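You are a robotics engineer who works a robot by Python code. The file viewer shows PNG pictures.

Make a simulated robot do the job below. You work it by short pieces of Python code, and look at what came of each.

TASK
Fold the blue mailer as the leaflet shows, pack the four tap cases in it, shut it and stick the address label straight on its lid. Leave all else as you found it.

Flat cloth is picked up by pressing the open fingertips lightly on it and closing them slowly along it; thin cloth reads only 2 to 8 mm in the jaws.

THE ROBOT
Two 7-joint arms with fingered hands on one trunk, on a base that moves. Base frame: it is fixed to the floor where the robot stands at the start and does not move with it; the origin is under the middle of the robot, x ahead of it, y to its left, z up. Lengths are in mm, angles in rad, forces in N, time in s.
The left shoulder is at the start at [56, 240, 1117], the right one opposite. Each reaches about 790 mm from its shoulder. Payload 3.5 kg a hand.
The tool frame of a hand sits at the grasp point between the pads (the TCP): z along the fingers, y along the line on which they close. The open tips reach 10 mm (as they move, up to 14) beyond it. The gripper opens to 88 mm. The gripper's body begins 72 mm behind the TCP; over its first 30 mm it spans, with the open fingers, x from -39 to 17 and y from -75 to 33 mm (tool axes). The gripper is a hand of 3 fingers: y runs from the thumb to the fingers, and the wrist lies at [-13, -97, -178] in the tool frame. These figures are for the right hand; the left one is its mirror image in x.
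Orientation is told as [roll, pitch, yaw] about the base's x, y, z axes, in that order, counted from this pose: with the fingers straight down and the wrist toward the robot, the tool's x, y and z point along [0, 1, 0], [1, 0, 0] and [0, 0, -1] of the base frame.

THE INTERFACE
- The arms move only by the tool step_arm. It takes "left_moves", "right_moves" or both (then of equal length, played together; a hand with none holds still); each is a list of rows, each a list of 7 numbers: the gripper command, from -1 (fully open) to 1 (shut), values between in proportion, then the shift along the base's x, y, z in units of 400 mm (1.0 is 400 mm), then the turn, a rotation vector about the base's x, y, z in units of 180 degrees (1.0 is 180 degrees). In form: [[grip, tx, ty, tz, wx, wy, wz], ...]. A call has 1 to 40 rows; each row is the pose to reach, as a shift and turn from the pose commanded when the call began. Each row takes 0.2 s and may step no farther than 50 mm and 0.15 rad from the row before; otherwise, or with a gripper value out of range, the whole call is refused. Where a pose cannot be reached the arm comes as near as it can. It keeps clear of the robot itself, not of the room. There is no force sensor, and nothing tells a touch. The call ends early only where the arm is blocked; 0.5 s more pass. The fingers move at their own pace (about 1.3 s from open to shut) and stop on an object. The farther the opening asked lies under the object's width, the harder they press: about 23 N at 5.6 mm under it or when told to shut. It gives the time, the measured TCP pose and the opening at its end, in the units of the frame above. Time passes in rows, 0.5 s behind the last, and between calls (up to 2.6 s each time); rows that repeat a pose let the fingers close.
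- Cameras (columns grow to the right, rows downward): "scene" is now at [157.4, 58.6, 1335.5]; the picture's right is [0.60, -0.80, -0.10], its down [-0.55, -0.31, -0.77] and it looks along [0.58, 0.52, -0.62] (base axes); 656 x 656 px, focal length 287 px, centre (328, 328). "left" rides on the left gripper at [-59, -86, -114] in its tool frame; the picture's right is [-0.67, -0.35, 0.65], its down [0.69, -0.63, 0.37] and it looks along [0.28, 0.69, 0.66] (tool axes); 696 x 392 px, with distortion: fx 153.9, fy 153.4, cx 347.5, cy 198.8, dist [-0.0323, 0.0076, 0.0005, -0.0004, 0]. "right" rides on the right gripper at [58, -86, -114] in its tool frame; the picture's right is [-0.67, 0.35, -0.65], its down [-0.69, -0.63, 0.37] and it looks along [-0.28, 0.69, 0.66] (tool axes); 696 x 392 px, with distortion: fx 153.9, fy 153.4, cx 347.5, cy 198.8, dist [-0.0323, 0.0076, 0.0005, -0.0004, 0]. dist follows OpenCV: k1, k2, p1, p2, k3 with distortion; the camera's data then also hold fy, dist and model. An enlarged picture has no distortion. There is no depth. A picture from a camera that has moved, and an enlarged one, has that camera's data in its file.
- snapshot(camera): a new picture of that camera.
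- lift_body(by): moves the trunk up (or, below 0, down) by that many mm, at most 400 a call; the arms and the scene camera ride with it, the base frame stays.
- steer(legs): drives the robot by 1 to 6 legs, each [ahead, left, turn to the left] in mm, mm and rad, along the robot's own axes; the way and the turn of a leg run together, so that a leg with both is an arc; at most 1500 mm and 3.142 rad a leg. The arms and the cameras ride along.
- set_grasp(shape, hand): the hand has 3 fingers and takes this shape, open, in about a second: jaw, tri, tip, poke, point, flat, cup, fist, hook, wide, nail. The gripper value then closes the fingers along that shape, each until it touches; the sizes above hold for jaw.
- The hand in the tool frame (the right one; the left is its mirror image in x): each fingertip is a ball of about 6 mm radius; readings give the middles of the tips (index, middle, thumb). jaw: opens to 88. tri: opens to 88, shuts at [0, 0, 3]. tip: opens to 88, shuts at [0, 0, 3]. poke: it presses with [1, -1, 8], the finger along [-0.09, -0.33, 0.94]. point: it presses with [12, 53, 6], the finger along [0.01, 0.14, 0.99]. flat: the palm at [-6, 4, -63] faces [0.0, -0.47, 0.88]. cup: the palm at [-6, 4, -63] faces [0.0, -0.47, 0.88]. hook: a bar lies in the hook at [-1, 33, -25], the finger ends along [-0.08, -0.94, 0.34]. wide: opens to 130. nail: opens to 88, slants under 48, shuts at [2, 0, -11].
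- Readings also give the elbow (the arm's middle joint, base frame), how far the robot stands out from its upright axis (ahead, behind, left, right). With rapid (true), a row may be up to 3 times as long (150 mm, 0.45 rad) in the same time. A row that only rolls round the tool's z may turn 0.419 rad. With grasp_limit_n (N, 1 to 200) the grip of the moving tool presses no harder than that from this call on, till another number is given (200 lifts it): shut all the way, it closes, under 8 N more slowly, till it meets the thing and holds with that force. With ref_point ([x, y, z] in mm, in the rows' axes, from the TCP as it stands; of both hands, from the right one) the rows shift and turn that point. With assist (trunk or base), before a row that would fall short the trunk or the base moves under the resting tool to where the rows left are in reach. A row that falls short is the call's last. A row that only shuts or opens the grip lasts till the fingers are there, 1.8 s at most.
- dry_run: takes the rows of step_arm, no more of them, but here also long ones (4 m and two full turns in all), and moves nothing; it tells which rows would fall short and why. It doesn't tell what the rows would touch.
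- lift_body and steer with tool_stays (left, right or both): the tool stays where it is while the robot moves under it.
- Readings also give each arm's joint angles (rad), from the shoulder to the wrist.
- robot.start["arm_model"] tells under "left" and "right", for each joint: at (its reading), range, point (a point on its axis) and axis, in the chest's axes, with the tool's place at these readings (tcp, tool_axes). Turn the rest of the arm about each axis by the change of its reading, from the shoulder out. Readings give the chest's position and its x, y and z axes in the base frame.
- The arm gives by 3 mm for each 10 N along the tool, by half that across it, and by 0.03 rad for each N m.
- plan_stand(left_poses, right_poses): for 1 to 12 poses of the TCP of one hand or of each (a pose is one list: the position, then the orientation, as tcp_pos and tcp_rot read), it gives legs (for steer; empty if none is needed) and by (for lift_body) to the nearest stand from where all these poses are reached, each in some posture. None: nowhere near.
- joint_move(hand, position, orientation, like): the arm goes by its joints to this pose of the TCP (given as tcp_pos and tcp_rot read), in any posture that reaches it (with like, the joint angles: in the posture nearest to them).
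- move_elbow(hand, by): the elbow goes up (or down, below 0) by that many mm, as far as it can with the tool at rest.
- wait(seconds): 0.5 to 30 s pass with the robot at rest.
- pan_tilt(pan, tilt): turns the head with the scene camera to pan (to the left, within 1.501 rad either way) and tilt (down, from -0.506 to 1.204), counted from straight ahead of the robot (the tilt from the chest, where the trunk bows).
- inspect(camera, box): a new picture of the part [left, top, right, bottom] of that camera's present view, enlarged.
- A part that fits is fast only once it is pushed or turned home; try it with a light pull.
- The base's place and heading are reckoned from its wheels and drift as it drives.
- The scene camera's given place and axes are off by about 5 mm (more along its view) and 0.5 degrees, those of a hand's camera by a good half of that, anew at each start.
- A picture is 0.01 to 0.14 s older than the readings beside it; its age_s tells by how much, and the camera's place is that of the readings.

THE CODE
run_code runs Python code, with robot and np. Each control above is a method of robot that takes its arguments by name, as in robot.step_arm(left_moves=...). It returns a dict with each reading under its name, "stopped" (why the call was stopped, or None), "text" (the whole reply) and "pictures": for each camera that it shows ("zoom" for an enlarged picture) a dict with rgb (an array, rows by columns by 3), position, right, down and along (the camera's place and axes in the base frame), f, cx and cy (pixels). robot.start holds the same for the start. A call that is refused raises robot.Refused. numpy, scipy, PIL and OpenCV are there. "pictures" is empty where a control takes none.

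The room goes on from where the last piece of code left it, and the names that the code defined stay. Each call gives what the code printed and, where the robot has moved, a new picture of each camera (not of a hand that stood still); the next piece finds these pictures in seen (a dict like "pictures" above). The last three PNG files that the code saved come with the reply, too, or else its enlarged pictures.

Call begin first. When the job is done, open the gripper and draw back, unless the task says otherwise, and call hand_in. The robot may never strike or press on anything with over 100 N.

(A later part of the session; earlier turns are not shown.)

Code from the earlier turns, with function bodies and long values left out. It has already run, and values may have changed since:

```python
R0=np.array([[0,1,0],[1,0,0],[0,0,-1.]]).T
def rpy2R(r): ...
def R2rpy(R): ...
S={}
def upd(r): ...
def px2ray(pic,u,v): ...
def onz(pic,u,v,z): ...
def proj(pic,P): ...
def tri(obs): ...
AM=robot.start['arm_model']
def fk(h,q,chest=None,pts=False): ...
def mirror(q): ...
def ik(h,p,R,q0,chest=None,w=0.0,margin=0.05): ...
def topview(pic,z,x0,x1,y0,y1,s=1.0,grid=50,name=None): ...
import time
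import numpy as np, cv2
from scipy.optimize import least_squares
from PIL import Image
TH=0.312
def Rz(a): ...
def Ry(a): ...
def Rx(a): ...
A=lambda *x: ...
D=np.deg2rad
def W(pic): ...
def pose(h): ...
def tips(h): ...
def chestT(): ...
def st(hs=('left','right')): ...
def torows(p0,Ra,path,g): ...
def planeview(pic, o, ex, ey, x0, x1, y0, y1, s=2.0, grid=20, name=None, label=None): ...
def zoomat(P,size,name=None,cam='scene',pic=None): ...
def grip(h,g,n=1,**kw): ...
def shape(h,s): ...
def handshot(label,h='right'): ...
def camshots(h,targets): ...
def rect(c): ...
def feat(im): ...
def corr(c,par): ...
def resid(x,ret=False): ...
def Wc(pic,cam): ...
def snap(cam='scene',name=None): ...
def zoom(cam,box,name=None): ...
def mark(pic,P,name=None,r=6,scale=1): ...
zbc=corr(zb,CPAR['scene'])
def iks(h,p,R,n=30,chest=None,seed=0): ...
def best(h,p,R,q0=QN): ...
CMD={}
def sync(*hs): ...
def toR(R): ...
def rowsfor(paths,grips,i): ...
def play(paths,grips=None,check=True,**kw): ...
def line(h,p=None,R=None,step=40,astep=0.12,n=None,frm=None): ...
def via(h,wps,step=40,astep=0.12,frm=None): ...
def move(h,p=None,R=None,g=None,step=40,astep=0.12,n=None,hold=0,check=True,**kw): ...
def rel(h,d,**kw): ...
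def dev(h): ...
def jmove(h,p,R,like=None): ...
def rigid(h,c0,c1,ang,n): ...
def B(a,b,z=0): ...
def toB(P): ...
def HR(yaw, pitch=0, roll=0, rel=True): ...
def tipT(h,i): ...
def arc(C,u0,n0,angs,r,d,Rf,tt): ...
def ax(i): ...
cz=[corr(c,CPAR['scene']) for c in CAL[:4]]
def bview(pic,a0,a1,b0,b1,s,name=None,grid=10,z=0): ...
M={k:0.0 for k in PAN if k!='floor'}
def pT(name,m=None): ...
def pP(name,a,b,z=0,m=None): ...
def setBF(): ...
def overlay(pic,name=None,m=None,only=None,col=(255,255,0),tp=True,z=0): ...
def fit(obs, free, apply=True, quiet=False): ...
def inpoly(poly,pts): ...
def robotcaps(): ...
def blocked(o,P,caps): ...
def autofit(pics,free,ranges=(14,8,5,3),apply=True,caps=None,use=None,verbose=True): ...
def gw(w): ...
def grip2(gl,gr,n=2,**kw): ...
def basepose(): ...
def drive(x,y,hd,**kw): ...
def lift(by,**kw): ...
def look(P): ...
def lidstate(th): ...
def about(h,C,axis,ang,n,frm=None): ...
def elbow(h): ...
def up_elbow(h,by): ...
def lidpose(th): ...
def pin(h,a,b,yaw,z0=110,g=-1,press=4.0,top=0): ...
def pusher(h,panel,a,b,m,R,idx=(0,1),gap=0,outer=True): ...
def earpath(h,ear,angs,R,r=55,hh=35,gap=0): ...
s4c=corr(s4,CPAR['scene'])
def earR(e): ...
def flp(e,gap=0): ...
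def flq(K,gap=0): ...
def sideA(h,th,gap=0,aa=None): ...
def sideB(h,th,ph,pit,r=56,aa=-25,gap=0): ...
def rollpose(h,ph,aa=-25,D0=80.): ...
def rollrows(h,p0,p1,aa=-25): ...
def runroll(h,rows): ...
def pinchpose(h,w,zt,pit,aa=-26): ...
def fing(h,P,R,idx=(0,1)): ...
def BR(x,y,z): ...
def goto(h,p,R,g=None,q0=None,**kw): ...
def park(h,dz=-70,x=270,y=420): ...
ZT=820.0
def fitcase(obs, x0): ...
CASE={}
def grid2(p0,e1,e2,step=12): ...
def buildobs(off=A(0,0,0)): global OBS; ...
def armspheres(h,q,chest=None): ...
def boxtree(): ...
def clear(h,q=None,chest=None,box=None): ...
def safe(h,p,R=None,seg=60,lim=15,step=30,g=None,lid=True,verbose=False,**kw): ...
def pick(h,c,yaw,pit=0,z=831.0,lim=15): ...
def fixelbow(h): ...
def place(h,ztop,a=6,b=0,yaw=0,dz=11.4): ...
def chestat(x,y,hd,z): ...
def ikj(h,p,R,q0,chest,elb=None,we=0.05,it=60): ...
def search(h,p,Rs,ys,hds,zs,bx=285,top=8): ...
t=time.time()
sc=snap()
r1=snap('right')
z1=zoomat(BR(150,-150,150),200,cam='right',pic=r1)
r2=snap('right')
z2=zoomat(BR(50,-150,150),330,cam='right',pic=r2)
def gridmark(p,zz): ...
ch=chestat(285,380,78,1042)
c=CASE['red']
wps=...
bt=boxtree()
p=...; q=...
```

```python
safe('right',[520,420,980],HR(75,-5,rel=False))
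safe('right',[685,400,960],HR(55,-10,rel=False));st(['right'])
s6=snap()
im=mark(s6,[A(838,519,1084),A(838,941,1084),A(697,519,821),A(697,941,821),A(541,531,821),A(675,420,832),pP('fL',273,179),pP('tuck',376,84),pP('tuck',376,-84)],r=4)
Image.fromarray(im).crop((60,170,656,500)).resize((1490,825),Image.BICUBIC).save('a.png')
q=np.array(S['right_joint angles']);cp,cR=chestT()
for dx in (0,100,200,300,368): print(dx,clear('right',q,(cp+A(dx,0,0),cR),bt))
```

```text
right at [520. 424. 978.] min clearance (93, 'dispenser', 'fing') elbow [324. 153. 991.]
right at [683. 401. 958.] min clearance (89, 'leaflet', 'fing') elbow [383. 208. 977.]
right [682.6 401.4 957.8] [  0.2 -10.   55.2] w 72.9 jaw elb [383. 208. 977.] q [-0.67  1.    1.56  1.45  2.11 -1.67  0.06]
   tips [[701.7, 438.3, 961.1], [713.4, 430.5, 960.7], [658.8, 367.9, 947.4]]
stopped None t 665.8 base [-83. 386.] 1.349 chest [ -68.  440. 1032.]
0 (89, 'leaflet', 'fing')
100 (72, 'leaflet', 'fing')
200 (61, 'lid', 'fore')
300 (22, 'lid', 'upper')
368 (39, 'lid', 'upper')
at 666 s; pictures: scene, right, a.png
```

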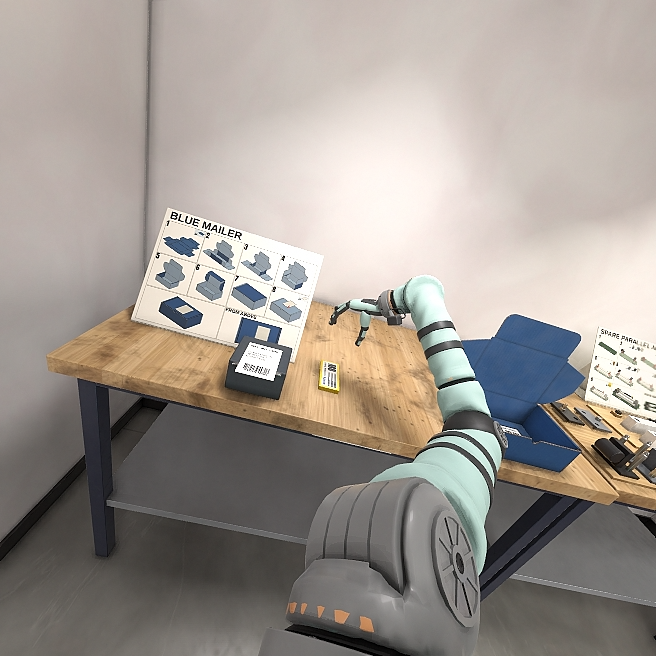

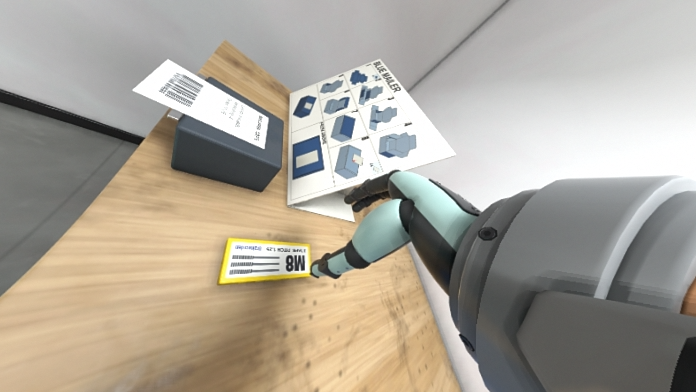

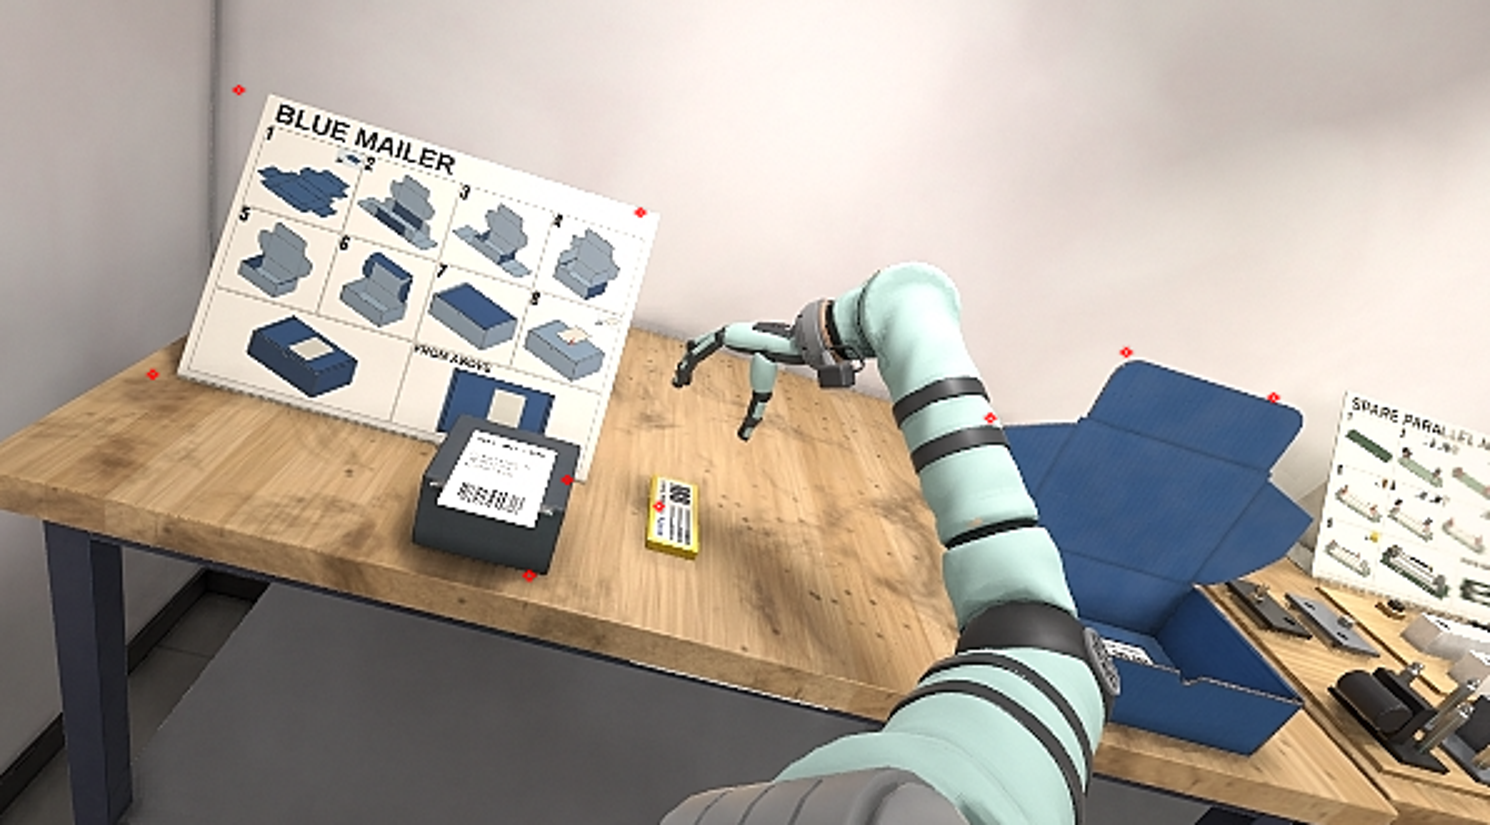

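```python
T0=A(0,0,0)
def toW(p): return Rz(-TH)@np.array(p,float)+T0
def _W(pic):
    if pic.get('isW'): return pic
    q=dict(pic);Mm=Rz(-TH)
    for k in('right','down','along'): q[k]=Mm@np.array(pic[k],float)
    q['position']=toW(pic['position']);q['isW']=True;return q
def pose(h): return toW(S[h+'_tcp_pos']),Rz(-TH)@rpy2R(S[h+'_tcp_rot'])
def chestT(): return toW(S['chest position']),Rz(-TH)@np.array(S['chest axes'],float).T
def elbow(h): return toW(S[h+'_elbow'])
def basepose():
    b=S['robot x, y, heading'];return toW([b[0],b[1],0])[:2],b[2]-TH
def jmove(h,p,R,like=None):
    Mm=Rz(TH);kw={} if like is None else dict(like=[float(x) for x in like])
    r=upd(robot.joint_move(hand=h,position=(Mm@(np.array(p,float)-T0)).tolist(),orientation=R2rpy(Mm@toR(R)).tolist(),**kw));sync(h)
    if r['stopped']: print('STOPPED',r['stopped']);raise RuntimeError('stopped')
    return r
def goto(*a,**k): raise RuntimeError('use safe()')
def st(hs=('left','right')):
    for h in hs:
        p,R=pose(h);print(h,p.round(1),np.rad2deg(R2rpy(R)).round(1),'w',S[h+'_width'],S[h+'_shape'],'elb',elbow(h).round(),'q',np.round(S[h+'_joint angles'],2))
    print('stopped',S.get('stopped'),'t',S['clock'],'base',basepose()[0].round(),np.rad2deg(basepose()[1]).round(1),'chest',chestT()[0].round())
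RX0,RX1,RY0,RY1=515,1160,-310,970
def woodview(pic):
    im=topview(pic,820,RX0,RX1,RY0,RY1,1.0,0).astype(np.float32);s_=im.sum(2)+1
    rb=(im[...,0]-im[...,2])/s_;rg=(im[...,0]-im[...,1])/s_
    ok=(rb>0.09)&(rb<0.3)&(rg>0.03)&(rg<0.14)&(s_>150)
    X,Y=np.meshgrid(RX1-np.arange(im.shape[0]),RY1-np.arange(im.shape[1]),indexing='ij')
    ok&=((X-pic['position'][0])*pic['along'][0]+(Y-pic['position'][1])*pic['along'][1]+(820-pic['position'][2])*pic['along'][2])>20
    ok=cv2.morphologyEx(ok.astype(np.uint8),cv2.MORPH_CLOSE,np.ones((5,5)));ok=cv2.erode(ok,np.ones((7,7)))>0
    g=np.log(s_);w=ok.astype(np.float32)
    bl=lambda x,s: cv2.GaussianBlur(x*w,(0,0),s)/(cv2.GaussianBlur(w,(0,0),s)+1e-4)
    return ((bl(g,2.0)-bl(g,14))*w).astype(np.float32),ok
REF=[woodview(p) for p in (cz[0],cz[1],cz[2],cz[3],zbc,s4c)]
REFG=np.zeros_like(REF[0][0]);REFM=np.zeros_like(REF[0][1])
for g,ok in REF[::-1]: REFG[ok]=g[ok];REFM|=ok
def register(pics,sr=36,apply=True):
    global TH,T0
    src=[];dst=[];hw=26
    for pic in (pics if isinstance(pics,list) else [pics]):
        g,ok=woodview(pic);RG=np.pad(REFG,sr)
        for r in range(hw,g.shape[0]-hw,26):
            for c_ in range(hw,g.shape[1]-hw,26):
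                sl=(slice(r-hw,r+hw+1),slice(c_-hw,c_+hw+1))
                if ok[sl].mean()<0.97 or REFM[sl].mean()<0.8 or g[sl].std()<0.015: continue
                m=cv2.matchTemplate(RG[r-hw:r+hw+2*sr+1,c_-hw:c_+hw+2*sr+1],g[sl],cv2.TM_CCOEFF_NORMED);_,mx,_,(a,b)=cv2.minMaxLoc(m)
                if mx>0.7: src.append((RX1-r,RY1-c_));dst.append((RX1-(r+b-sr),RY1-(c_+a-sr)))
    src=np.array(src,float);dst=np.array(dst,float);c0=src.mean(0)
    f=lambda x:((src-c0)@Rz(x[2]/300)[:2,:2].T+c0+x[:2]-dst).ravel()
    s=least_squares(f,list(np.median(dst-src,0))+[0],loss='cauchy',f_scale=1.5);r=np.linalg.norm(s.fun.reshape(-1,2),axis=1)
    print('register: n',len(src),'inliers',(r<2.5).sum(),'shift',s.x[:2].round(1),'at',c0.round(),'rot deg',np.rad2deg(s.x[2]/300).round(2))
    if apply and (r<2.5).sum()>=8:
        Q=Rz(s.x[2]/300);C=A(*c0,0);d=A(*s.x[:2],0)
        T0=Q@(T0-C)+C+d;TH=TH-s.x[2]/300
        for h in CMD: CMD[h]=(Q@(CMD[h][0]-C)+C+d,Q@CMD[h][1])
register([zoomat([720,330,820],220),snap('right')])
s6=snap()
im=mark(s6,[A(838,519,1084),A(838,941,1084),A(697,519,821),A(697,941,821),A(541,531,821),A(675,420,832),pP('fL',273,179),pP('tuck',376,84),pP('tuck',376,-84)],r=4)
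Image.fromarray(im).crop((60,170,656,500)).resize((1192,660),Image.BICUBIC).save('a.png');st()
```

```text
register: n 190 inliers 115 shift [ 1.7 24.8] at [926. 297.] rot deg 1.64
left [-414.5  748.3  971.7] [-0.3  0.7 64.3] w 66.6 jaw elb [-596.  444. 1024.] q [-0.74  1.19  1.56  2.42  2.37 -1.65  0.65]
right [681.3 419.1 957.8] [  0.2 -10.   56.8] w 72.9 jaw elb [388. 217. 977.] q [-0.67  1.    1.56  1.45  2.11 -1.67  0.06]
stopped None t 665.8 base [-83. 382.] 78.9 chest [ -70.  437. 1032.]
at 666 s; pictures: a.png
```

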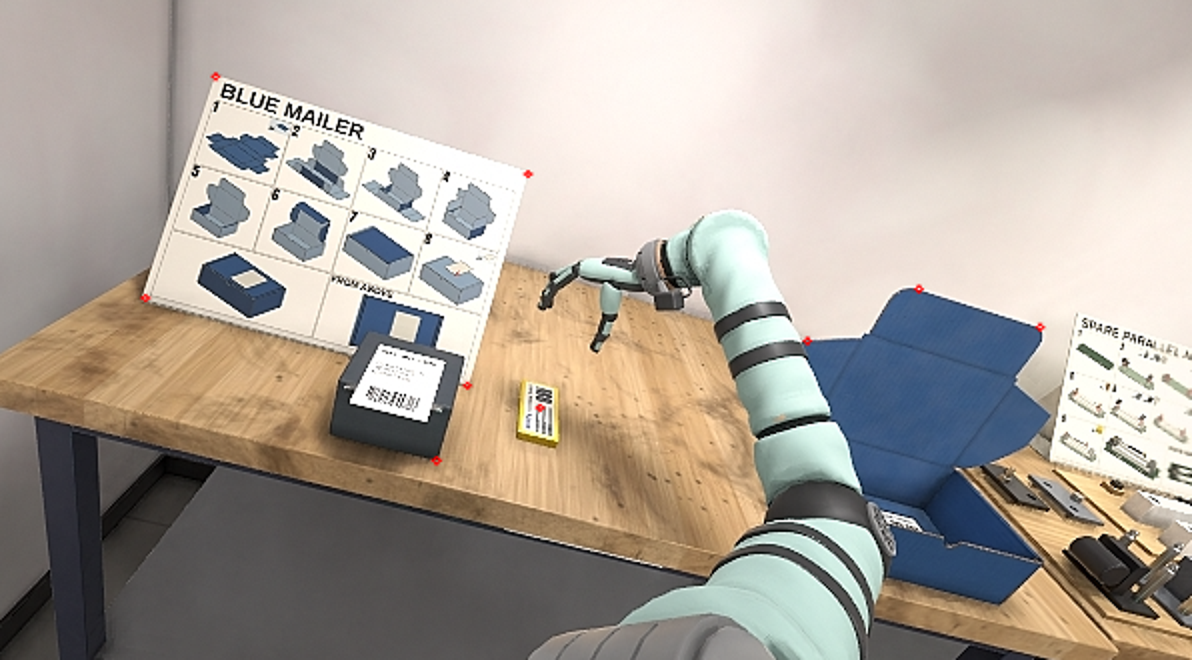

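```python
bt=boxtree()
drive(130,382,78.9);look([900,400,850]);register([zoomat([900,300,820],260),snap('right')]);print(clear('right',box=bt));st(['right'])
drive(278,382,78.9);look([950,550,850]);register([zoomat([900,300,820],360),snap('right')]);print(clear('right',box=bt));st(['right'])
```

```text
base [135. 380.] 79.1
register: n 246 inliers 214 shift [-2.  -0.5] at [969. 371.] rot deg 0.21
(67, 'lid', 'fore')
right [897.4 421.2 958.6] [  0.1 -10.   56.8] w 72.9 jaw elb [605. 218. 979.] q [-0.67  1.    1.56  1.46  2.1  -1.66  0.06]
stopped None t 668.6 base [133. 376.] 79.3 chest [ 143.  436. 1032.]
base [275. 383.] 78.9
register: n 259 inliers 217 shift [0.4 0.5] at [1006.  348.] rot deg 0.07
(45, 'lid', 'upper')
right [1041.7  421.5  958.6] [  0.1 -10.   56.6] w 72.9 jaw elb [750. 221. 975.] q [-0.67  1.    1.56  1.46  2.1  -1.66  0.06]
stopped None t 671.7 base [275. 382.] 79.0 chest [ 289.  439. 1032.]
at 672 s; pictures: scene, right, left, 1036_zoom.png, 1041_zoom.png
```

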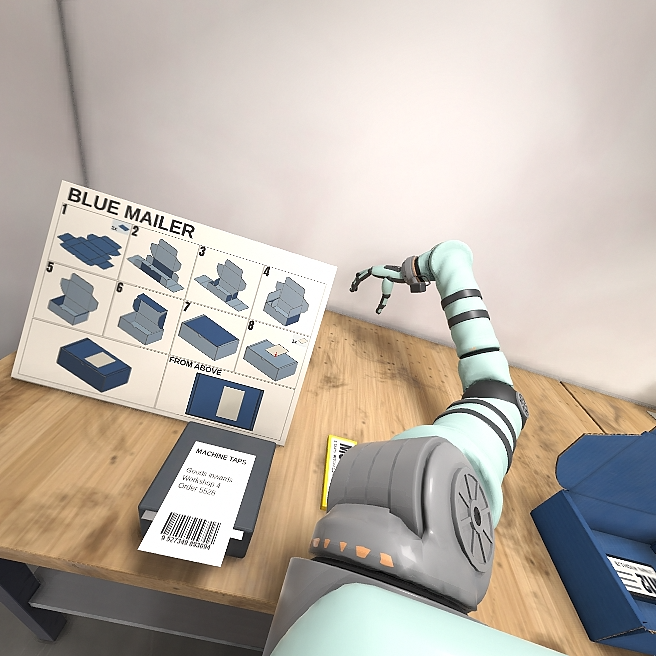

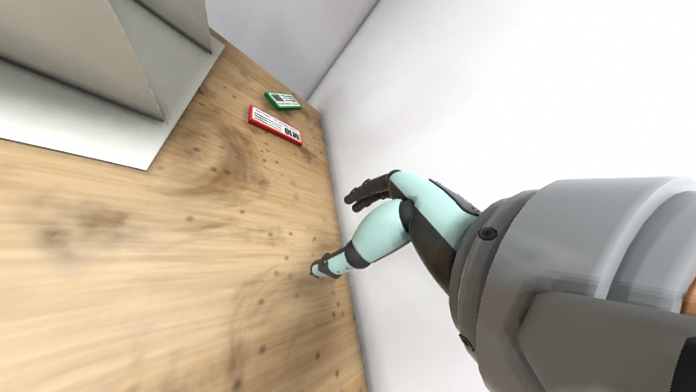

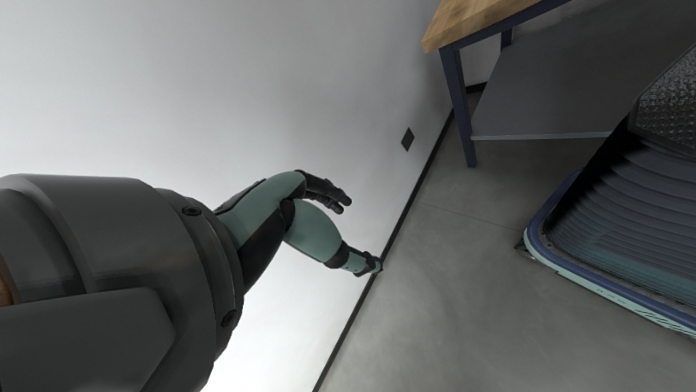

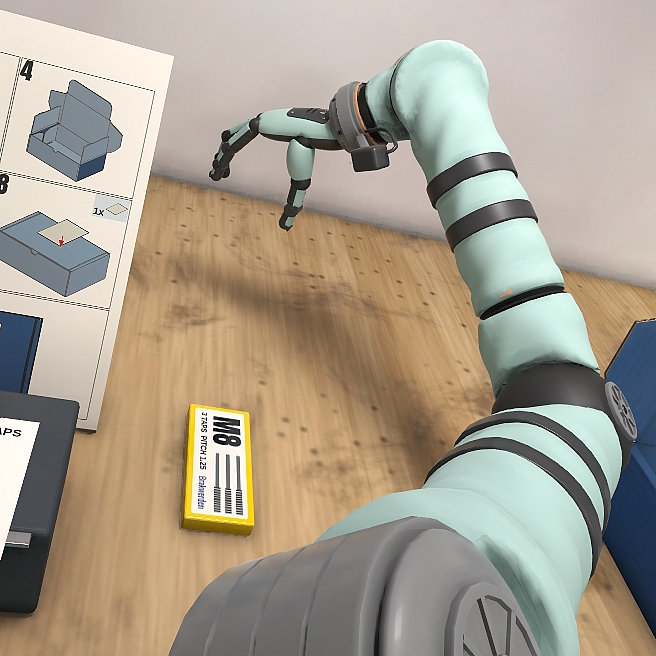

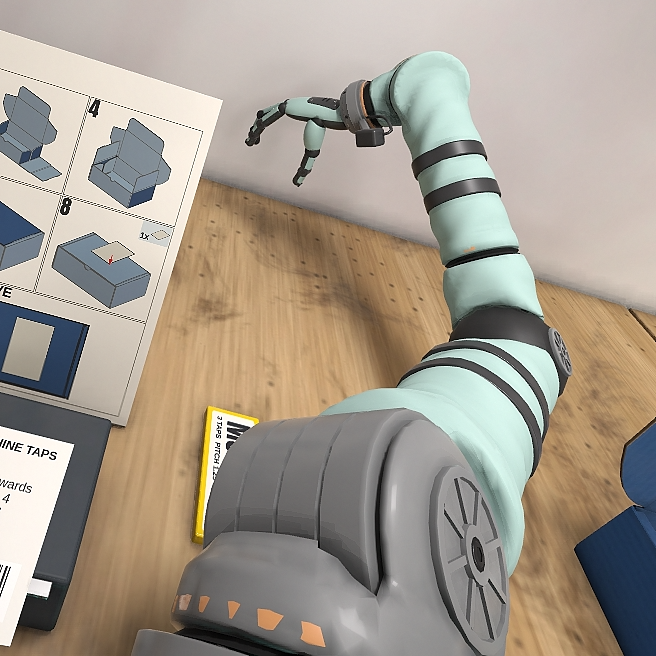

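```python
import inspect as _ins
st()
print(CASE); print(M)
snap('scene','a.png'); snap('right','b.png')
```

```text
left [-56.3 751.7 972.2] [-0.3  0.7 64.1] w 66.6 jaw elb [-236.  448. 1022.] q [-0.74  1.19  1.56  2.41  2.37 -1.65  0.65]
right [1041.7  421.5  958.6] [  0.1 -10.   56.6] w 72.9 jaw elb [750. 221. 975.] q [-0.67  1.    1.56  1.46  2.1  -1.66  0.06]
stopped None t 671.7 base [275. 382.] 79.0 chest [ 289.  439. 1032.]
{'black': array([1022.27522223,  322.08639473,   99.7458585 ,  131.32540911,
         51.25254851,   12.17184371]), 'yellow': array([6.74954339e+02, 4.19671351e+02, 3.59710692e-01, 1.18716768e+02,
       5.16257513e+01, 1.27276514e+01]), 'red': array([1030.33574188,  727.00399039,    5.17790839,  124.15747901,
         51.04702027,   10.59859367]), 'green': array([1040. ,  862. ,   52. ,  112. ,   51. ,   12.5])}
{'F': 85.014916969612, 'eFL': 90, 'eFR': 90, 'K': 87.30634634767851, 'eKL': 90, 'eKR': 90, 'sL': 89.08656787953095, 'tL': 90, 'iL': 90, 'sR': 87.73129391492095, 'tR': 90, 'iR': 90, 'lid': 0.6579307060464723, 'fL': 2.622358734120391, 'fR': 6.388395314303376, 'tuck': 1.2948002642976508, 'x': 620.1497773549567, 'y': -54.9658284296693, 'yaw': -0.2001330937828284, 'z': 823, 'pitch': 0, 'roll': 0}
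at 672 s; pictures: a.png, b.png
```

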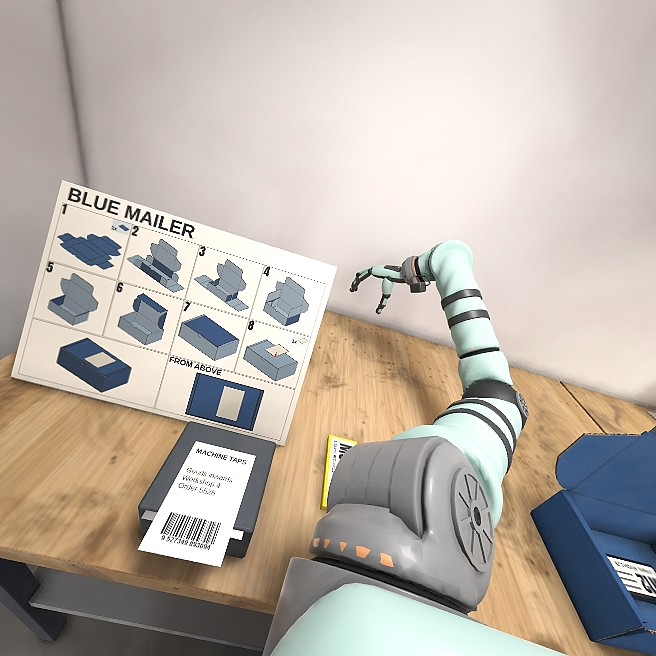

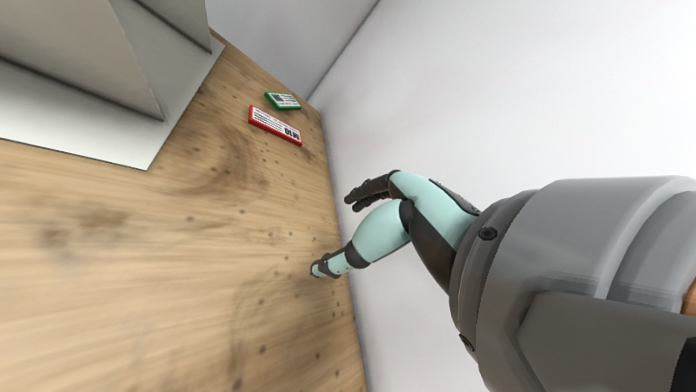

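```python
print(list(OBS.keys()))
safe('right',A(1020,560,910),HR(95,0,-12,rel=False),lim=25)
pr1=snap('right','a.png')
z1=zoomat([1035,790,825],200,'b.png',cam='right')
```

```text
['leaflet', 'dispenser', 'neighbour']
right at [1022.  560.  910.] min clearance (64, 'lid', 'upper') elbow [796. 292. 979.]
at 675 s; pictures: scene, right, a.png, b.png
```

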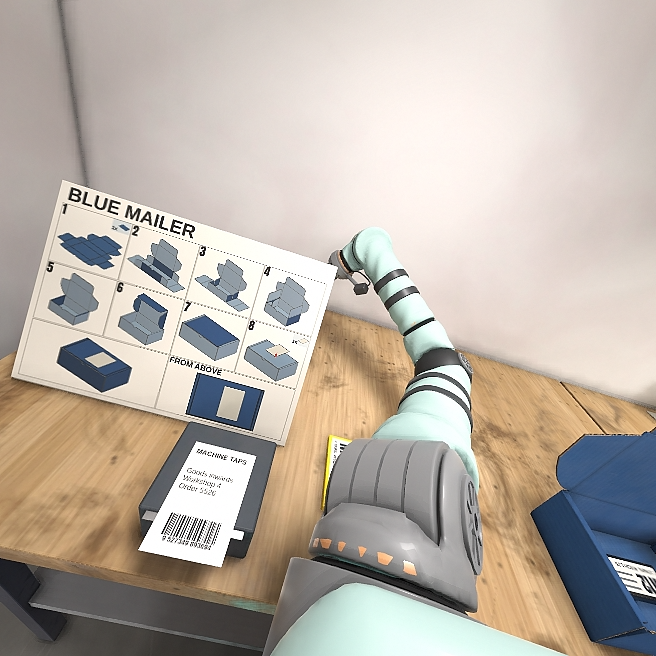

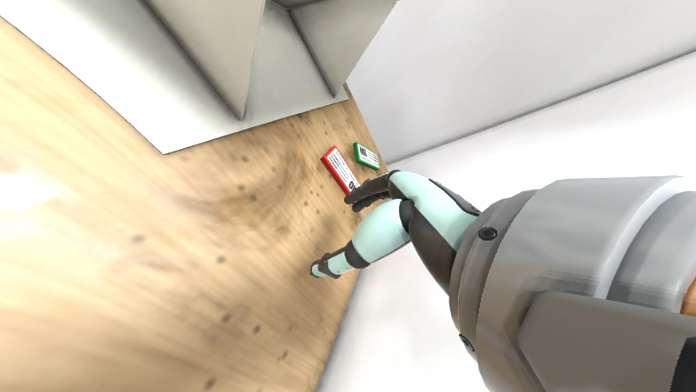

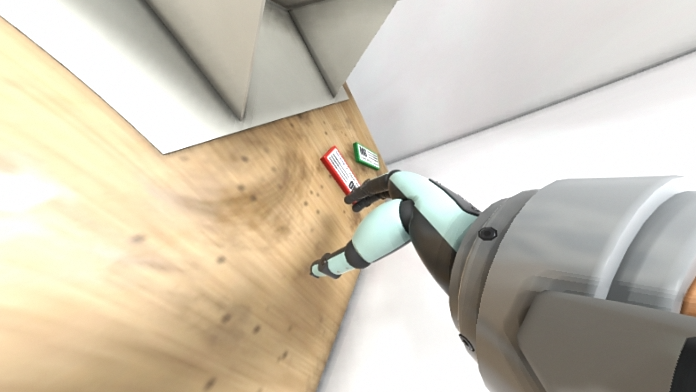

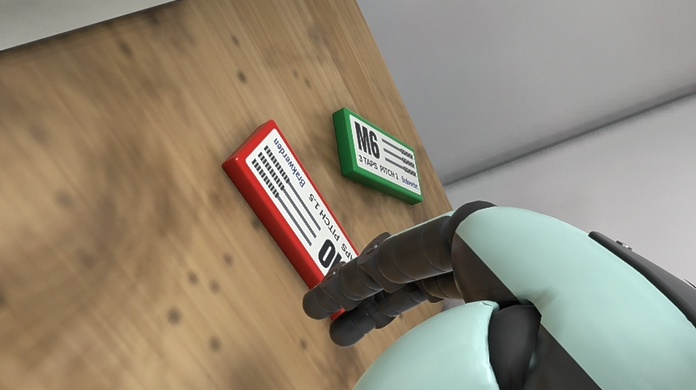

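```python
def casepts(x):
    return [A(x[0],x[1],ZT+top*x[5])+Rz(D(x[2]))@A(sl*x[3]/2,sw*x[4]/2,0) for top in (1,0) for sl,sw in((1,1),(1,-1),(-1,-1),(-1,1))]
safe('right',A(1030,700,885),HR(95,0,-12,rel=False),lim=25)
pr2=snap('right')
z2=zoomat([1035,770,825],260,cam='right')
mark(z2,casepts(CASE['red'])[:4]+casepts(CASE['green'])[:4],'a.png',3)
topview(z2,832.5,940,1120,660,940,3,20,'b.png')
```

```text
right at [1032.  699.  884.] min clearance (46, 'leaflet', 'fore') elbow [ 832.  390. 1000.]
at 678 s; pictures: scene, right, a.png, b.png
```

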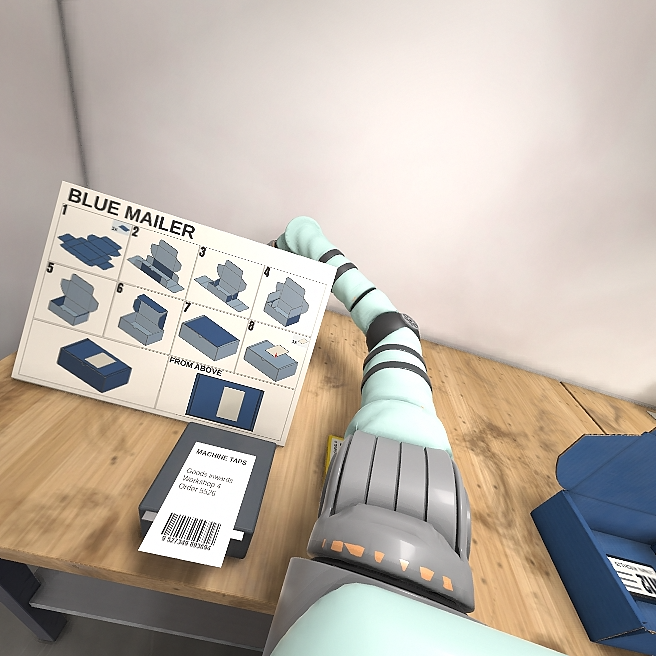

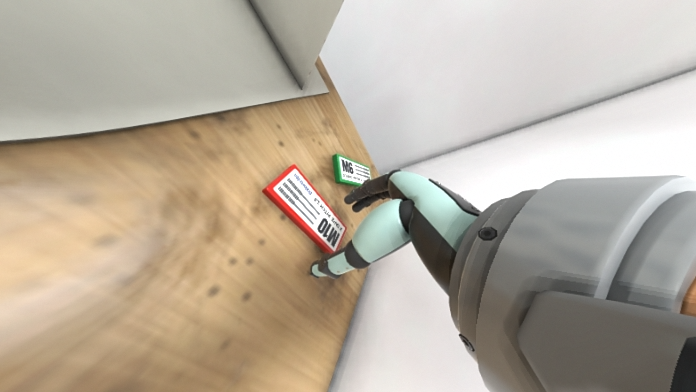

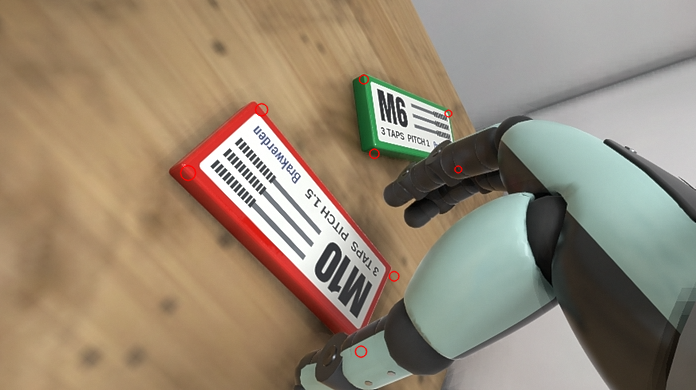

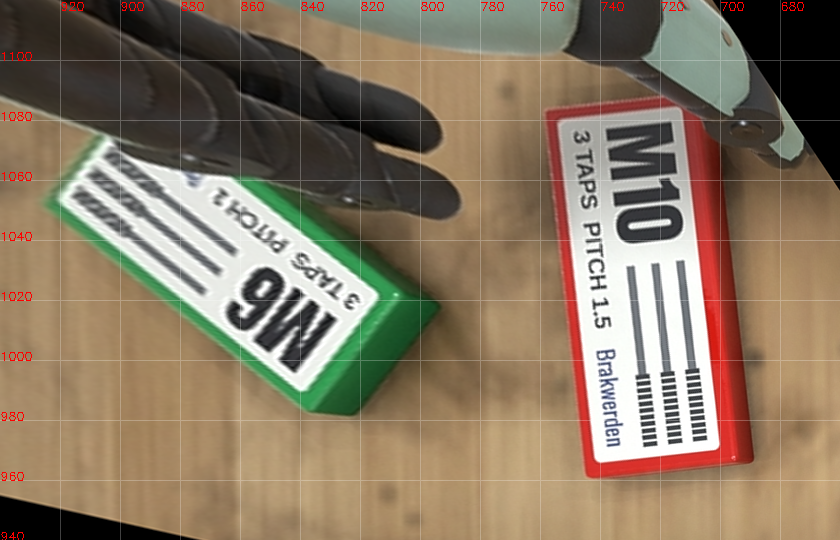

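```python
CASE['red']=A(1025,727,6,123,51,12.5);CASE['green']=A(1038,866,51,113,51,12.5)
def pick2(h,c,R,z=831.0,lim=15,up=30):
    sync(h)
    safe(h,[c[0],c[1],853],R,g=gw(76),lim=lim,step=20);sync(h)
    move(h,[c[0],c[1],z+2],R,step=8,check=False);d0=dev(h)[0];move(h,A(c[0],c[1],z)-d0*A(1,1,0),R,check=False);print('down',d0,dev(h),tips(h)[:,2].round(1))
    grip(h,1,2,grasp_limit_n=14);print('width',S[h+'_width'],dev(h),tips(h).round())
    if up: rel(h,[0,0,up],step=8,check=False);print('width',S[h+'_width'])
Rred=HR(96,0,-12,rel=False)
safe('right',A(1025,727,875),Rred,lim=25)
pick2('right',CASE['red'],Rred,lim=25)
st()
```

```text
right at [1026.  726.  875.] min clearance (36, 'leaflet', 'fore') elbow [833. 409. 999.]
right at [1025.  727.  853.] min clearance (42, 'leaflet', 'fore') elbow [832. 406. 984.]
down [ 0.6 -0.6 -0.6] (array([-0.2,  0.2, -0. ]), array([0.1, 0.2, 0.4])) [826.8 828.2 828.6]
width 55.5 (array([-1.5,  0.4, -0.2]), array([0.3, 0.2, 0.2])) [[1016.  756.  826.]
 [1029.  759.  830.]
 [1027.  692.  828.]]
width 47.6
left [-56.1 751.2 972. ] [-0.3  0.7 64.1] w 66.6 jaw elb [-237.  446. 1023.] q [-0.74  1.19  1.56  2.42  2.37 -1.65  0.65]
right [1023.7  727.4  860.2] [-11.8  -0.2  96.3] w 47.6 jaw elb [830. 405. 991.] q [ 0.13  1.45  0.43  1.21  2.02 -1.36 -0.41]
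stopped None t 684.3 base [275. 382.] 79.0 chest [ 289.  440. 1033.]
at 684 s; pictures: scene, right
```

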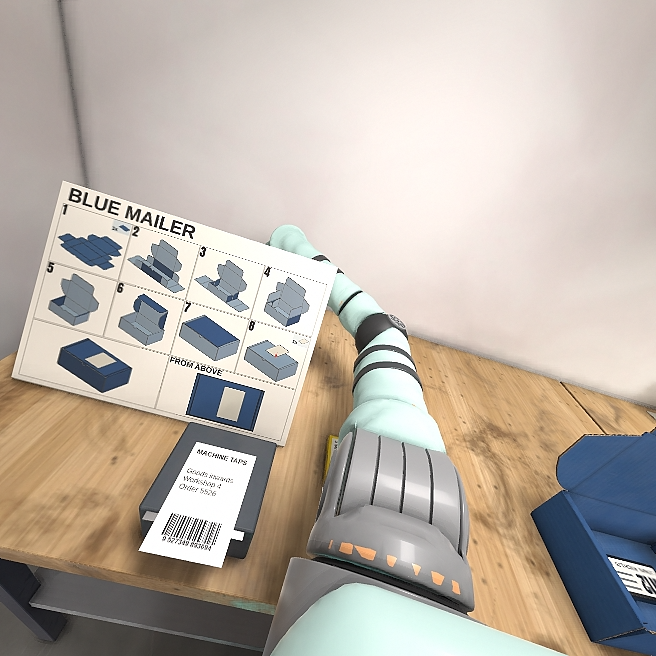

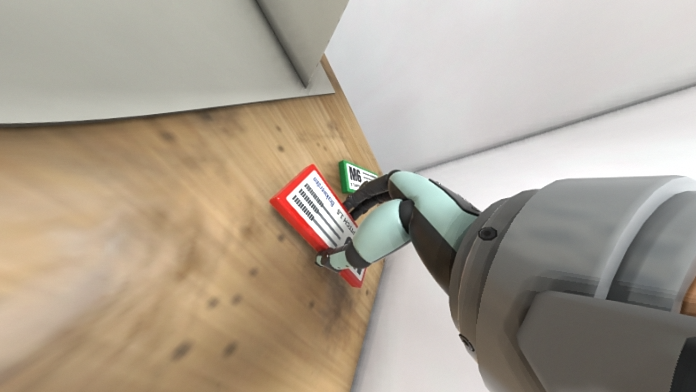

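```python
z3=zoomat(pose('right')[0],240,cam='right')
x=CASE['red'].copy();P=[p+A(0,0,30) for p in casepts(x)]
mark(z3,P,'a.png',3)
print(S['right_width'],tips('right').round(1))
import time;t0=time.time()
g=CASE['green'];pg=A(g[0],g[1],831)-25*A(np.cos(D(51)),np.sin(D(51)),0)
search('right',pg,[((y,p,r),HR(y,p,r,rel=False)) for y,p,r in((141,0,-30),(141,10,-30),(141,0,-45),(125,0,-30),(110,0,-20))],[382,430,480],[79],[1032,1100],bx=275,top=14);print(time.time()-t0)
```

```text
47.6 [[1015.7  753.1  856.8]
 [1030.9  754.9  858.6]
 [1026.8  694.9  857. ]]
right 56
   ((-23, 'leaflet', 'upper'), (141, 0, -45), 382, 79, 1032, 572, [0.71, 1.45, -0.41, 0.86, 2.63, -1.05, -1.88], [828.0, 486.0, 990.0], np.float64(0.24))
   ((-25, 'leaflet', 'upper'), (141, 0, -45), 430, 79, 1032, 551, [0.35, 1.49, -0.09, 1.02, 2.63, -1.03, -1.88], [832.0, 483.0, 992.0], np.float64(0.23))
   ((-25, 'leaflet', 'fore'), (141, 0, -45), 480, 79, 1100, 555, [1.48, 1.57, -2.42, 0.99, 0.56, 1.05, -0.24], [821.0, 585.0, 1136.0], np.float64(0.15))
   ((-33, 'leaflet', 'upper'), (141, 0, -45), 480, 79, 1032, 532, [-0.0, 1.48, 0.23, 1.14, 2.64, -1.04, -1.89], [829.0, 486.0, 993.0], np.float64(0.22))
   ((-39, 'leaflet', 'fore'), (110, 0, -20), 480, 79, 1100, 552, [0.76, 1.63, -1.06, 1.04, 2.78, -0.72, -1.35], [829.0, 541.0, 1107.0], np.float64(0.09))
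   ((-40, 'leaflet', 'upper'), (125, 0, -30), 430, 79, 1032, 552, [0.5, 1.53, -0.21, 1.03, 2.38, -1.05, -1.3], [833.0, 500.0, 1006.0], np.float64(0.49))
   ((-41, 'leaflet', 'upper'), (125, 0, -30), 382, 79, 1032, 575, [0.88, 1.46, -0.56, 0.84, 2.39, -1.07, -1.32], [826.0, 505.0, 1005.0], np.float64(0.48))
   ((-42, 'leaflet', 'fore'), (141, 0, -45), 430, 79, 1100, 574, [1.37, 1.46, -2.21, 0.82, 0.45, 1.01, -0.08], [816.0, 560.0, 1112.0], np.float64(0.36))
   ((-46, 'leaflet', 'upper'), (125, 0, -30), 480, 79, 1032, 531, [0.09, 1.53, 0.17, 1.16, 2.38, -1.05, -1.31], [832.0, 501.0, 1006.0], np.float64(0.48))
   ((-49, 'leaflet', 'fore'), (110, 0, -20), 430, 79, 1100, 575, [1.04, 1.49, -1.31, 0.84, 2.78, -0.79, -1.31], [822.0, 541.0, 1093.0], np.float64(0.08))
   ((-52, 'leaflet', 'upper'), (125, 0, -30), 430, 79, 1100, 573, [0.84, 1.48, -1.01, 0.85, 2.81, -0.84, -1.69], [824.0, 524.0, 1076.0], np.float64(0.05))
   ((-52, 'leaflet', 'upper'), (110, 0, -20), 430, 79, 1032, 555, [0.61, 1.54, -0.32, 1.01, 2.24, -1.08, -0.88], [832.0, 513.0, 1012.0], np.float64(0.62))
   ((-53, 'leaflet', 'upper'), (125, 0, -30), 480, 79, 1100, 551, [0.3, 1.41, -0.17, 1.02, 2.36, -0.97, -1.46], [825.0, 511.0, 1039.0], np.float64(0.5))
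   ((-53, 'leaflet', 'upper'), (110, 0, -20), 480, 79, 1032, 532, [0.55, 1.83, -0.73, 1.18, 2.79, -0.8, -1.23], [828.0, 531.0, 1083.0], np.float64(0.07))
4.193122148513794
at 684 s; pictures: a.png
```

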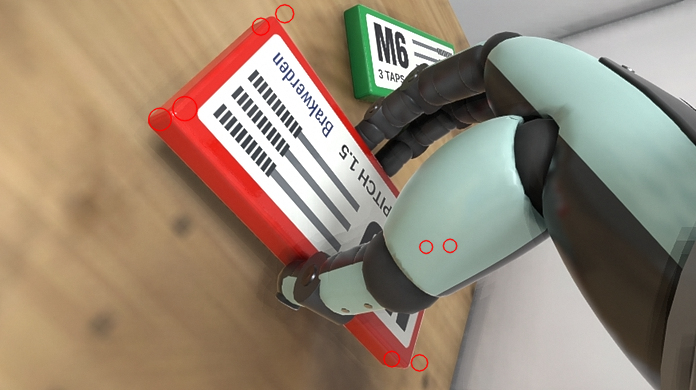

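```python
g=CASE['green'];ug=A(np.cos(D(51)),np.sin(D(51)),0)
q_now=np.array(S['right_joint angles'],float)
print('chest now',S.get('chest'),[k for k in S.keys() if 'chest' in k])
def search2(h,cands,stands,top=10,q0s=None):
    res=[];s_=1 if h=='left' else -1;rg=np.array(AM[h]['range'])
    for lab,p,R in cands:
        wr=p+R@A(13*s_,-97,-178)
        for sd in stands:
            ch=chestat(*sd);sh=ch[0]+ch[1]@A(32,238*s_,2);dd=np.linalg.norm(wr-sh)
            if dd>582: continue
            for el in(A(300,300*s_,0),A(300,300*s_,150),A(300,300*s_,-100)):
                for q0 in q0s:
                    q,e=ikj(h,p,R,q0,ch,elb=(sh+wr)/2+el,it=36)
                    if e<2: res.append((clear(h,q,ch),lab,sd,round(dd),q.round(2).tolist(),fk(h,q,ch,True)[2][3].round().tolist(),np.minimum(q-rg[:,0],rg[:,1]-q).min().round(2)))
    res.sort(key=lambda r:-r[0][0]);print(h,len(res));seen_=set()
    for r in res:
        if r[1:3] in seen_: continue
        seen_.add(r[1:3]);print('  ',r)
        if len(seen_)>=top: break
    return res
t0=time.time()
c=[((y,p,r,o),A(g[0],g[1],831)-o*ug,HR(y,p,r,rel=False)) for y in(141,130) for p in(0,-8) for r in(-42,-50) for o in (42,)]
res=search2('right',c,[(x,y,hd,1032) for x in(275,295) for y in(330,382,430) for hd in(79,)],top=16,q0s=[q_now]);print(time.time()-t0)
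print(chestat(275,382,79,1032)[0], clear('right'), clear('right',q_now,chestat(275,382,79,1032)))
```

```text
chest now None ['chest position', 'chest axes']
right 138
   ((26, 'leaflet', 'upper'), (130, 0, -42, 42), (295, 330, 79, 1032), 550, [0.69, 1.36, -0.25, 1.07, 2.05, -0.89, -1.35], [844.0, 441.0, 970.0], np.float64(0.81))
   ((23, 'table', 'cam'), (130, -8, -42, 42), (295, 330, 79, 1032), 554, [0.71, 1.45, -0.46, 1.04, 2.48, -0.73, -1.63], [848.0, 434.0, 990.0], np.float64(0.38))
   ((23, 'table', 'cam'), (130, -8, -42, 42), (295, 382, 79, 1032), 527, [0.33, 1.5, -0.12, 1.21, 2.48, -0.71, -1.63], [852.0, 432.0, 992.0], np.float64(0.38))
   ((20, 'leaflet', 'upper'), (130, 0, -42, 42), (295, 382, 79, 1032), 522, [0.38, 1.52, -0.15, 1.25, 2.24, -0.74, -1.44], [853.0, 438.0, 999.0], np.float64(0.63))
   ((18, 'table', 'cam'), (141, 0, -50, 42), (295, 330, 79, 1032), 557, [0.72, 1.44, -0.47, 1.01, 2.55, -0.81, -1.92], [848.0, 435.0, 988.0], np.float64(0.31))
   ((18, 'table', 'cam'), (141, 0, -50, 42), (295, 382, 79, 1032), 530, [0.34, 1.5, -0.13, 1.18, 2.56, -0.78, -1.92], [852.0, 433.0, 991.0], np.float64(0.31))
   ((18, 'table', 'cam'), (130, 0, -50, 42), (275, 330, 79, 1032), 550, [0.7, 1.45, -0.46, 1.07, 2.28, -0.62, -1.66], [829.0, 432.0, 989.0], np.float64(0.58))
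   ((18, 'table', 'cam'), (130, 0, -50, 42), (275, 382, 79, 1032), 523, [0.32, 1.5, -0.12, 1.23, 2.27, -0.6, -1.66], [832.0, 431.0, 992.0], np.float64(0.59))
   ((18, 'table', 'cam'), (130, 0, -50, 42), (275, 430, 79, 1032), 501, [-0.03, 1.49, 0.2, 1.35, 2.3, -0.6, -1.69], [829.0, 433.0, 995.0], np.float64(0.56))
   ((18, 'table', 'cam'), (130, 0, -50, 42), (295, 330, 79, 1032), 534, [0.63, 1.47, -0.4, 1.19, 2.14, -0.57, -1.53], [850.0, 421.0, 990.0], np.float64(0.72))
   ((18, 'table', 'cam'), (130, 0, -50, 42), (295, 382, 79, 1032), 506, [0.24, 1.5, -0.05, 1.34, 2.14, -0.55, -1.53], [852.0, 420.0, 992.0], np.float64(0.72))
   ((18, 'table', 'cam'), (130, 0, -50, 42), (295, 430, 79, 1032), 483, [-0.1, 1.48, 0.26, 1.45, 2.18, -0.55, -1.58], [847.0, 423.0, 995.0], np.float64(0.69))
   ((15, 'leaflet', 'upper'), (130, -8, -42, 42), (295, 430, 79, 1032), 505, [-0.02, 1.49, 0.19, 1.32, 2.5, -0.71, -1.66], [849.0, 434.0, 995.0], np.float64(0.36))
   ((14, 'leaflet', 'upper'), (141, 0, -50, 42), (295, 430, 79, 1032), 509, [-0.01, 1.49, 0.18, 1.3, 2.58, -0.79, -1.95], [849.0, 436.0, 994.0], np.float64(0.28))
   ((14, 'leaflet', 'upper'), (130, -8, -42, 42), (275, 330, 79, 1032), 570, [0.74, 1.34, -0.28, 0.89, 2.35, -0.9, -1.6], [822.0, 451.0, 968.0], np.float64(0.51))
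   ((14, 'leaflet', 'upper'), (130, -8, -42, 42), (275, 382, 79, 1032), 544, [0.43, 1.49, -0.21, 1.08, 2.57, -0.78, -1.7], [832.0, 445.0, 991.0], np.float64(0.29))
3.004082679748535
[ 285.49449475  435.98949509 1032.        ] (41, 'leaflet', 'fore') (39, 'leaflet', 'fore')
at 684 s; pictures: none, as the robot has not moved
```

```python
safe('right',A(1025,700,880),Rred,lim=25)
safe('right',A(1020,540,890),HR(85,0,-12,rel=False),lim=25)
safe('right',A(1010,400,890),HR(45,0,-12,rel=False),lim=25)
print(S['right_width']);st()
```

```text
right at [1025.  700.  880.] min clearance (48, 'leaflet', 'fore') elbow [831. 384. 993.]
right at [1020.  541.  891.] min clearance (67, 'leaflet', 'fore') elbow [782. 269. 968.]
predicted (23, 'lid', 'upper') now (36, 'lid', 'upper') at [1013.  440.  890.]
Traceback (most recent call last):
  File "code103", line 3, in <module>
    safe('right',A(1010,400,890),HR(45,0,-12,rel=False),lim=25)
    ~~~~^^^^^^^^^^^^^^^^^^^^^^^^^^^^^^^^^^^^^^^^^^^^^^^^^^^^^^^
  File "code86", line 39, in safe
    if c[0]<lim and c[0]<c0[0]: print('predicted',c,'now',c0,'at',pp.round());raise RuntimeError('clearance')
                                                                              ^^^^^^^^^^^^^^^^^^^^^^^^^^^^^^^
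RuntimeError: clearance
at 690 s; pictures: scene, right
```

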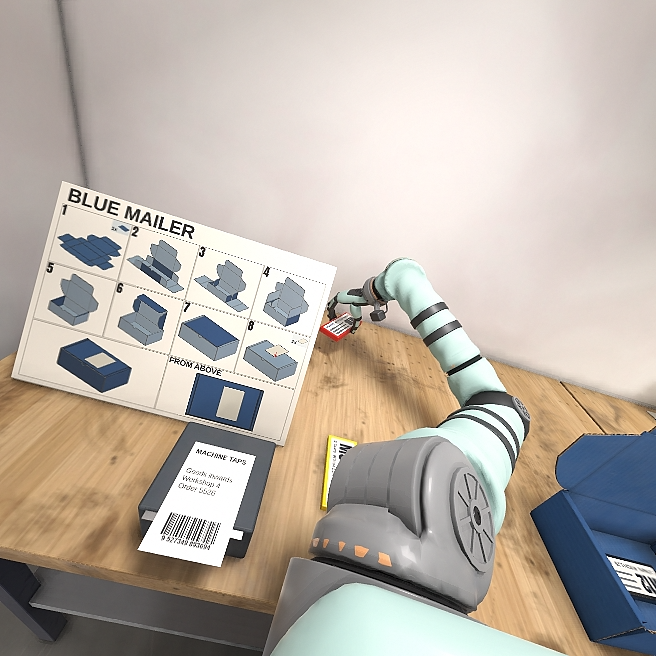

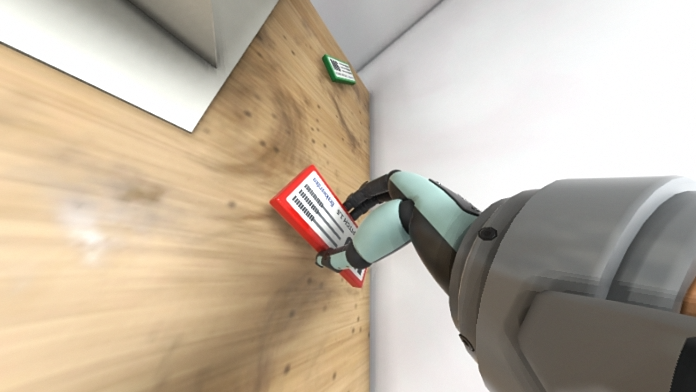

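```python
st()
drive(287,420,79);sync();st();print(clear('right',box=boxtree()))
register([zoomat([950,300,820],260),snap('right')]);st()
p,R=pose('right')
q=np.array(S['right_joint angles'],float);bt=boxtree()
for pp,RR in line('right',A(1015,455,870),HR(25,0,-12,rel=False),step=20,astep=0.1):
    q,e,ea=ik('right',pp,RR,q,w=1,margin=0.0);print(pp.round(),clear('right',q,box=bt),q.round(2))
```

```text
left [-56.3 751.3 971.7] [-0.3  0.7 64.1] w 66.6 jaw elb [-235.  449. 1024.] q [-0.74  1.19  1.56  2.42  2.36 -1.64  0.65]
right [1013.3  460.3  891.1] [-11.7   0.1  62.1] w 47.4 jaw elb [741. 211. 967.] q [-0.69  0.95  1.34  1.75  1.83 -1.53  0.1 ]
stopped None t 690.2 base [275. 382.] 79.0 chest [ 289.  440. 1033.]
base [289. 419.] 78.6
left [-43.4 792.3 971.3] [-0.3  0.7 64.2] w 66.6 jaw elb [-225.  488. 1021.] q [-0.74  1.2   1.56  2.42  2.36 -1.64  0.65]
right [1026.6  500.   890.5] [-11.9   0.3  62.2] w 47.4 jaw elb [749. 251. 967.] q [-0.69  0.96  1.34  1.75  1.83 -1.53  0.09]
stopped None t 691.5 base [289. 419.] 78.6 chest [ 301.  481. 1033.]
(78, 'lid', 'upper')
register: n 130 inliers 115 shift [0.1 0.1] at [1000.  392.] rot deg 0.02
left [-43.5 792.  971.3] [-0.3  0.7 64.2] w 66.6 jaw elb [-225.  488. 1021.] q [-0.74  1.2   1.56  2.42  2.36 -1.64  0.65]
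right [1026.6  500.1  890.5] [-11.9   0.3  62.2] w 47.4 jaw elb [749. 251. 967.] q [-0.69  0.96  1.34  1.75  1.83 -1.53  0.09]
stopped None t 691.5 base [289. 419.] 78.7 chest [ 301.  481. 1033.]
[1025.  494.  888.] (72, 'lid', 'upper') [-0.7   0.94  1.33  1.79  1.76 -1.52  0.21]
[1023.  487.  885.] (66, 'lid', 'upper') [-0.72  0.92  1.32  1.83  1.7  -1.51  0.32]
[1022.  481.  882.] (61, 'lid', 'upper') [-0.74  0.91  1.31  1.86  1.64 -1.51  0.43]
[1020.  474.  879.] (56, 'lid', 'upper') [-0.76  0.9   1.3   1.89  1.59 -1.52  0.55]
[1018.  468.  876.] (52, 'lid', 'upper') [-0.77  0.89  1.29  1.92  1.54 -1.54  0.67]
[1017.  461.  873.] (49, 'lid', 'upper') [-0.79  0.89  1.28  1.94  1.5  -1.56  0.79]
[1015.  455.  870.] (47, 'lid', 'upper') [-0.81  0.88  1.27  1.96  1.46 -1.59  0.91]
at 691 s; pictures: scene, right, left, 1094_zoom.png
```

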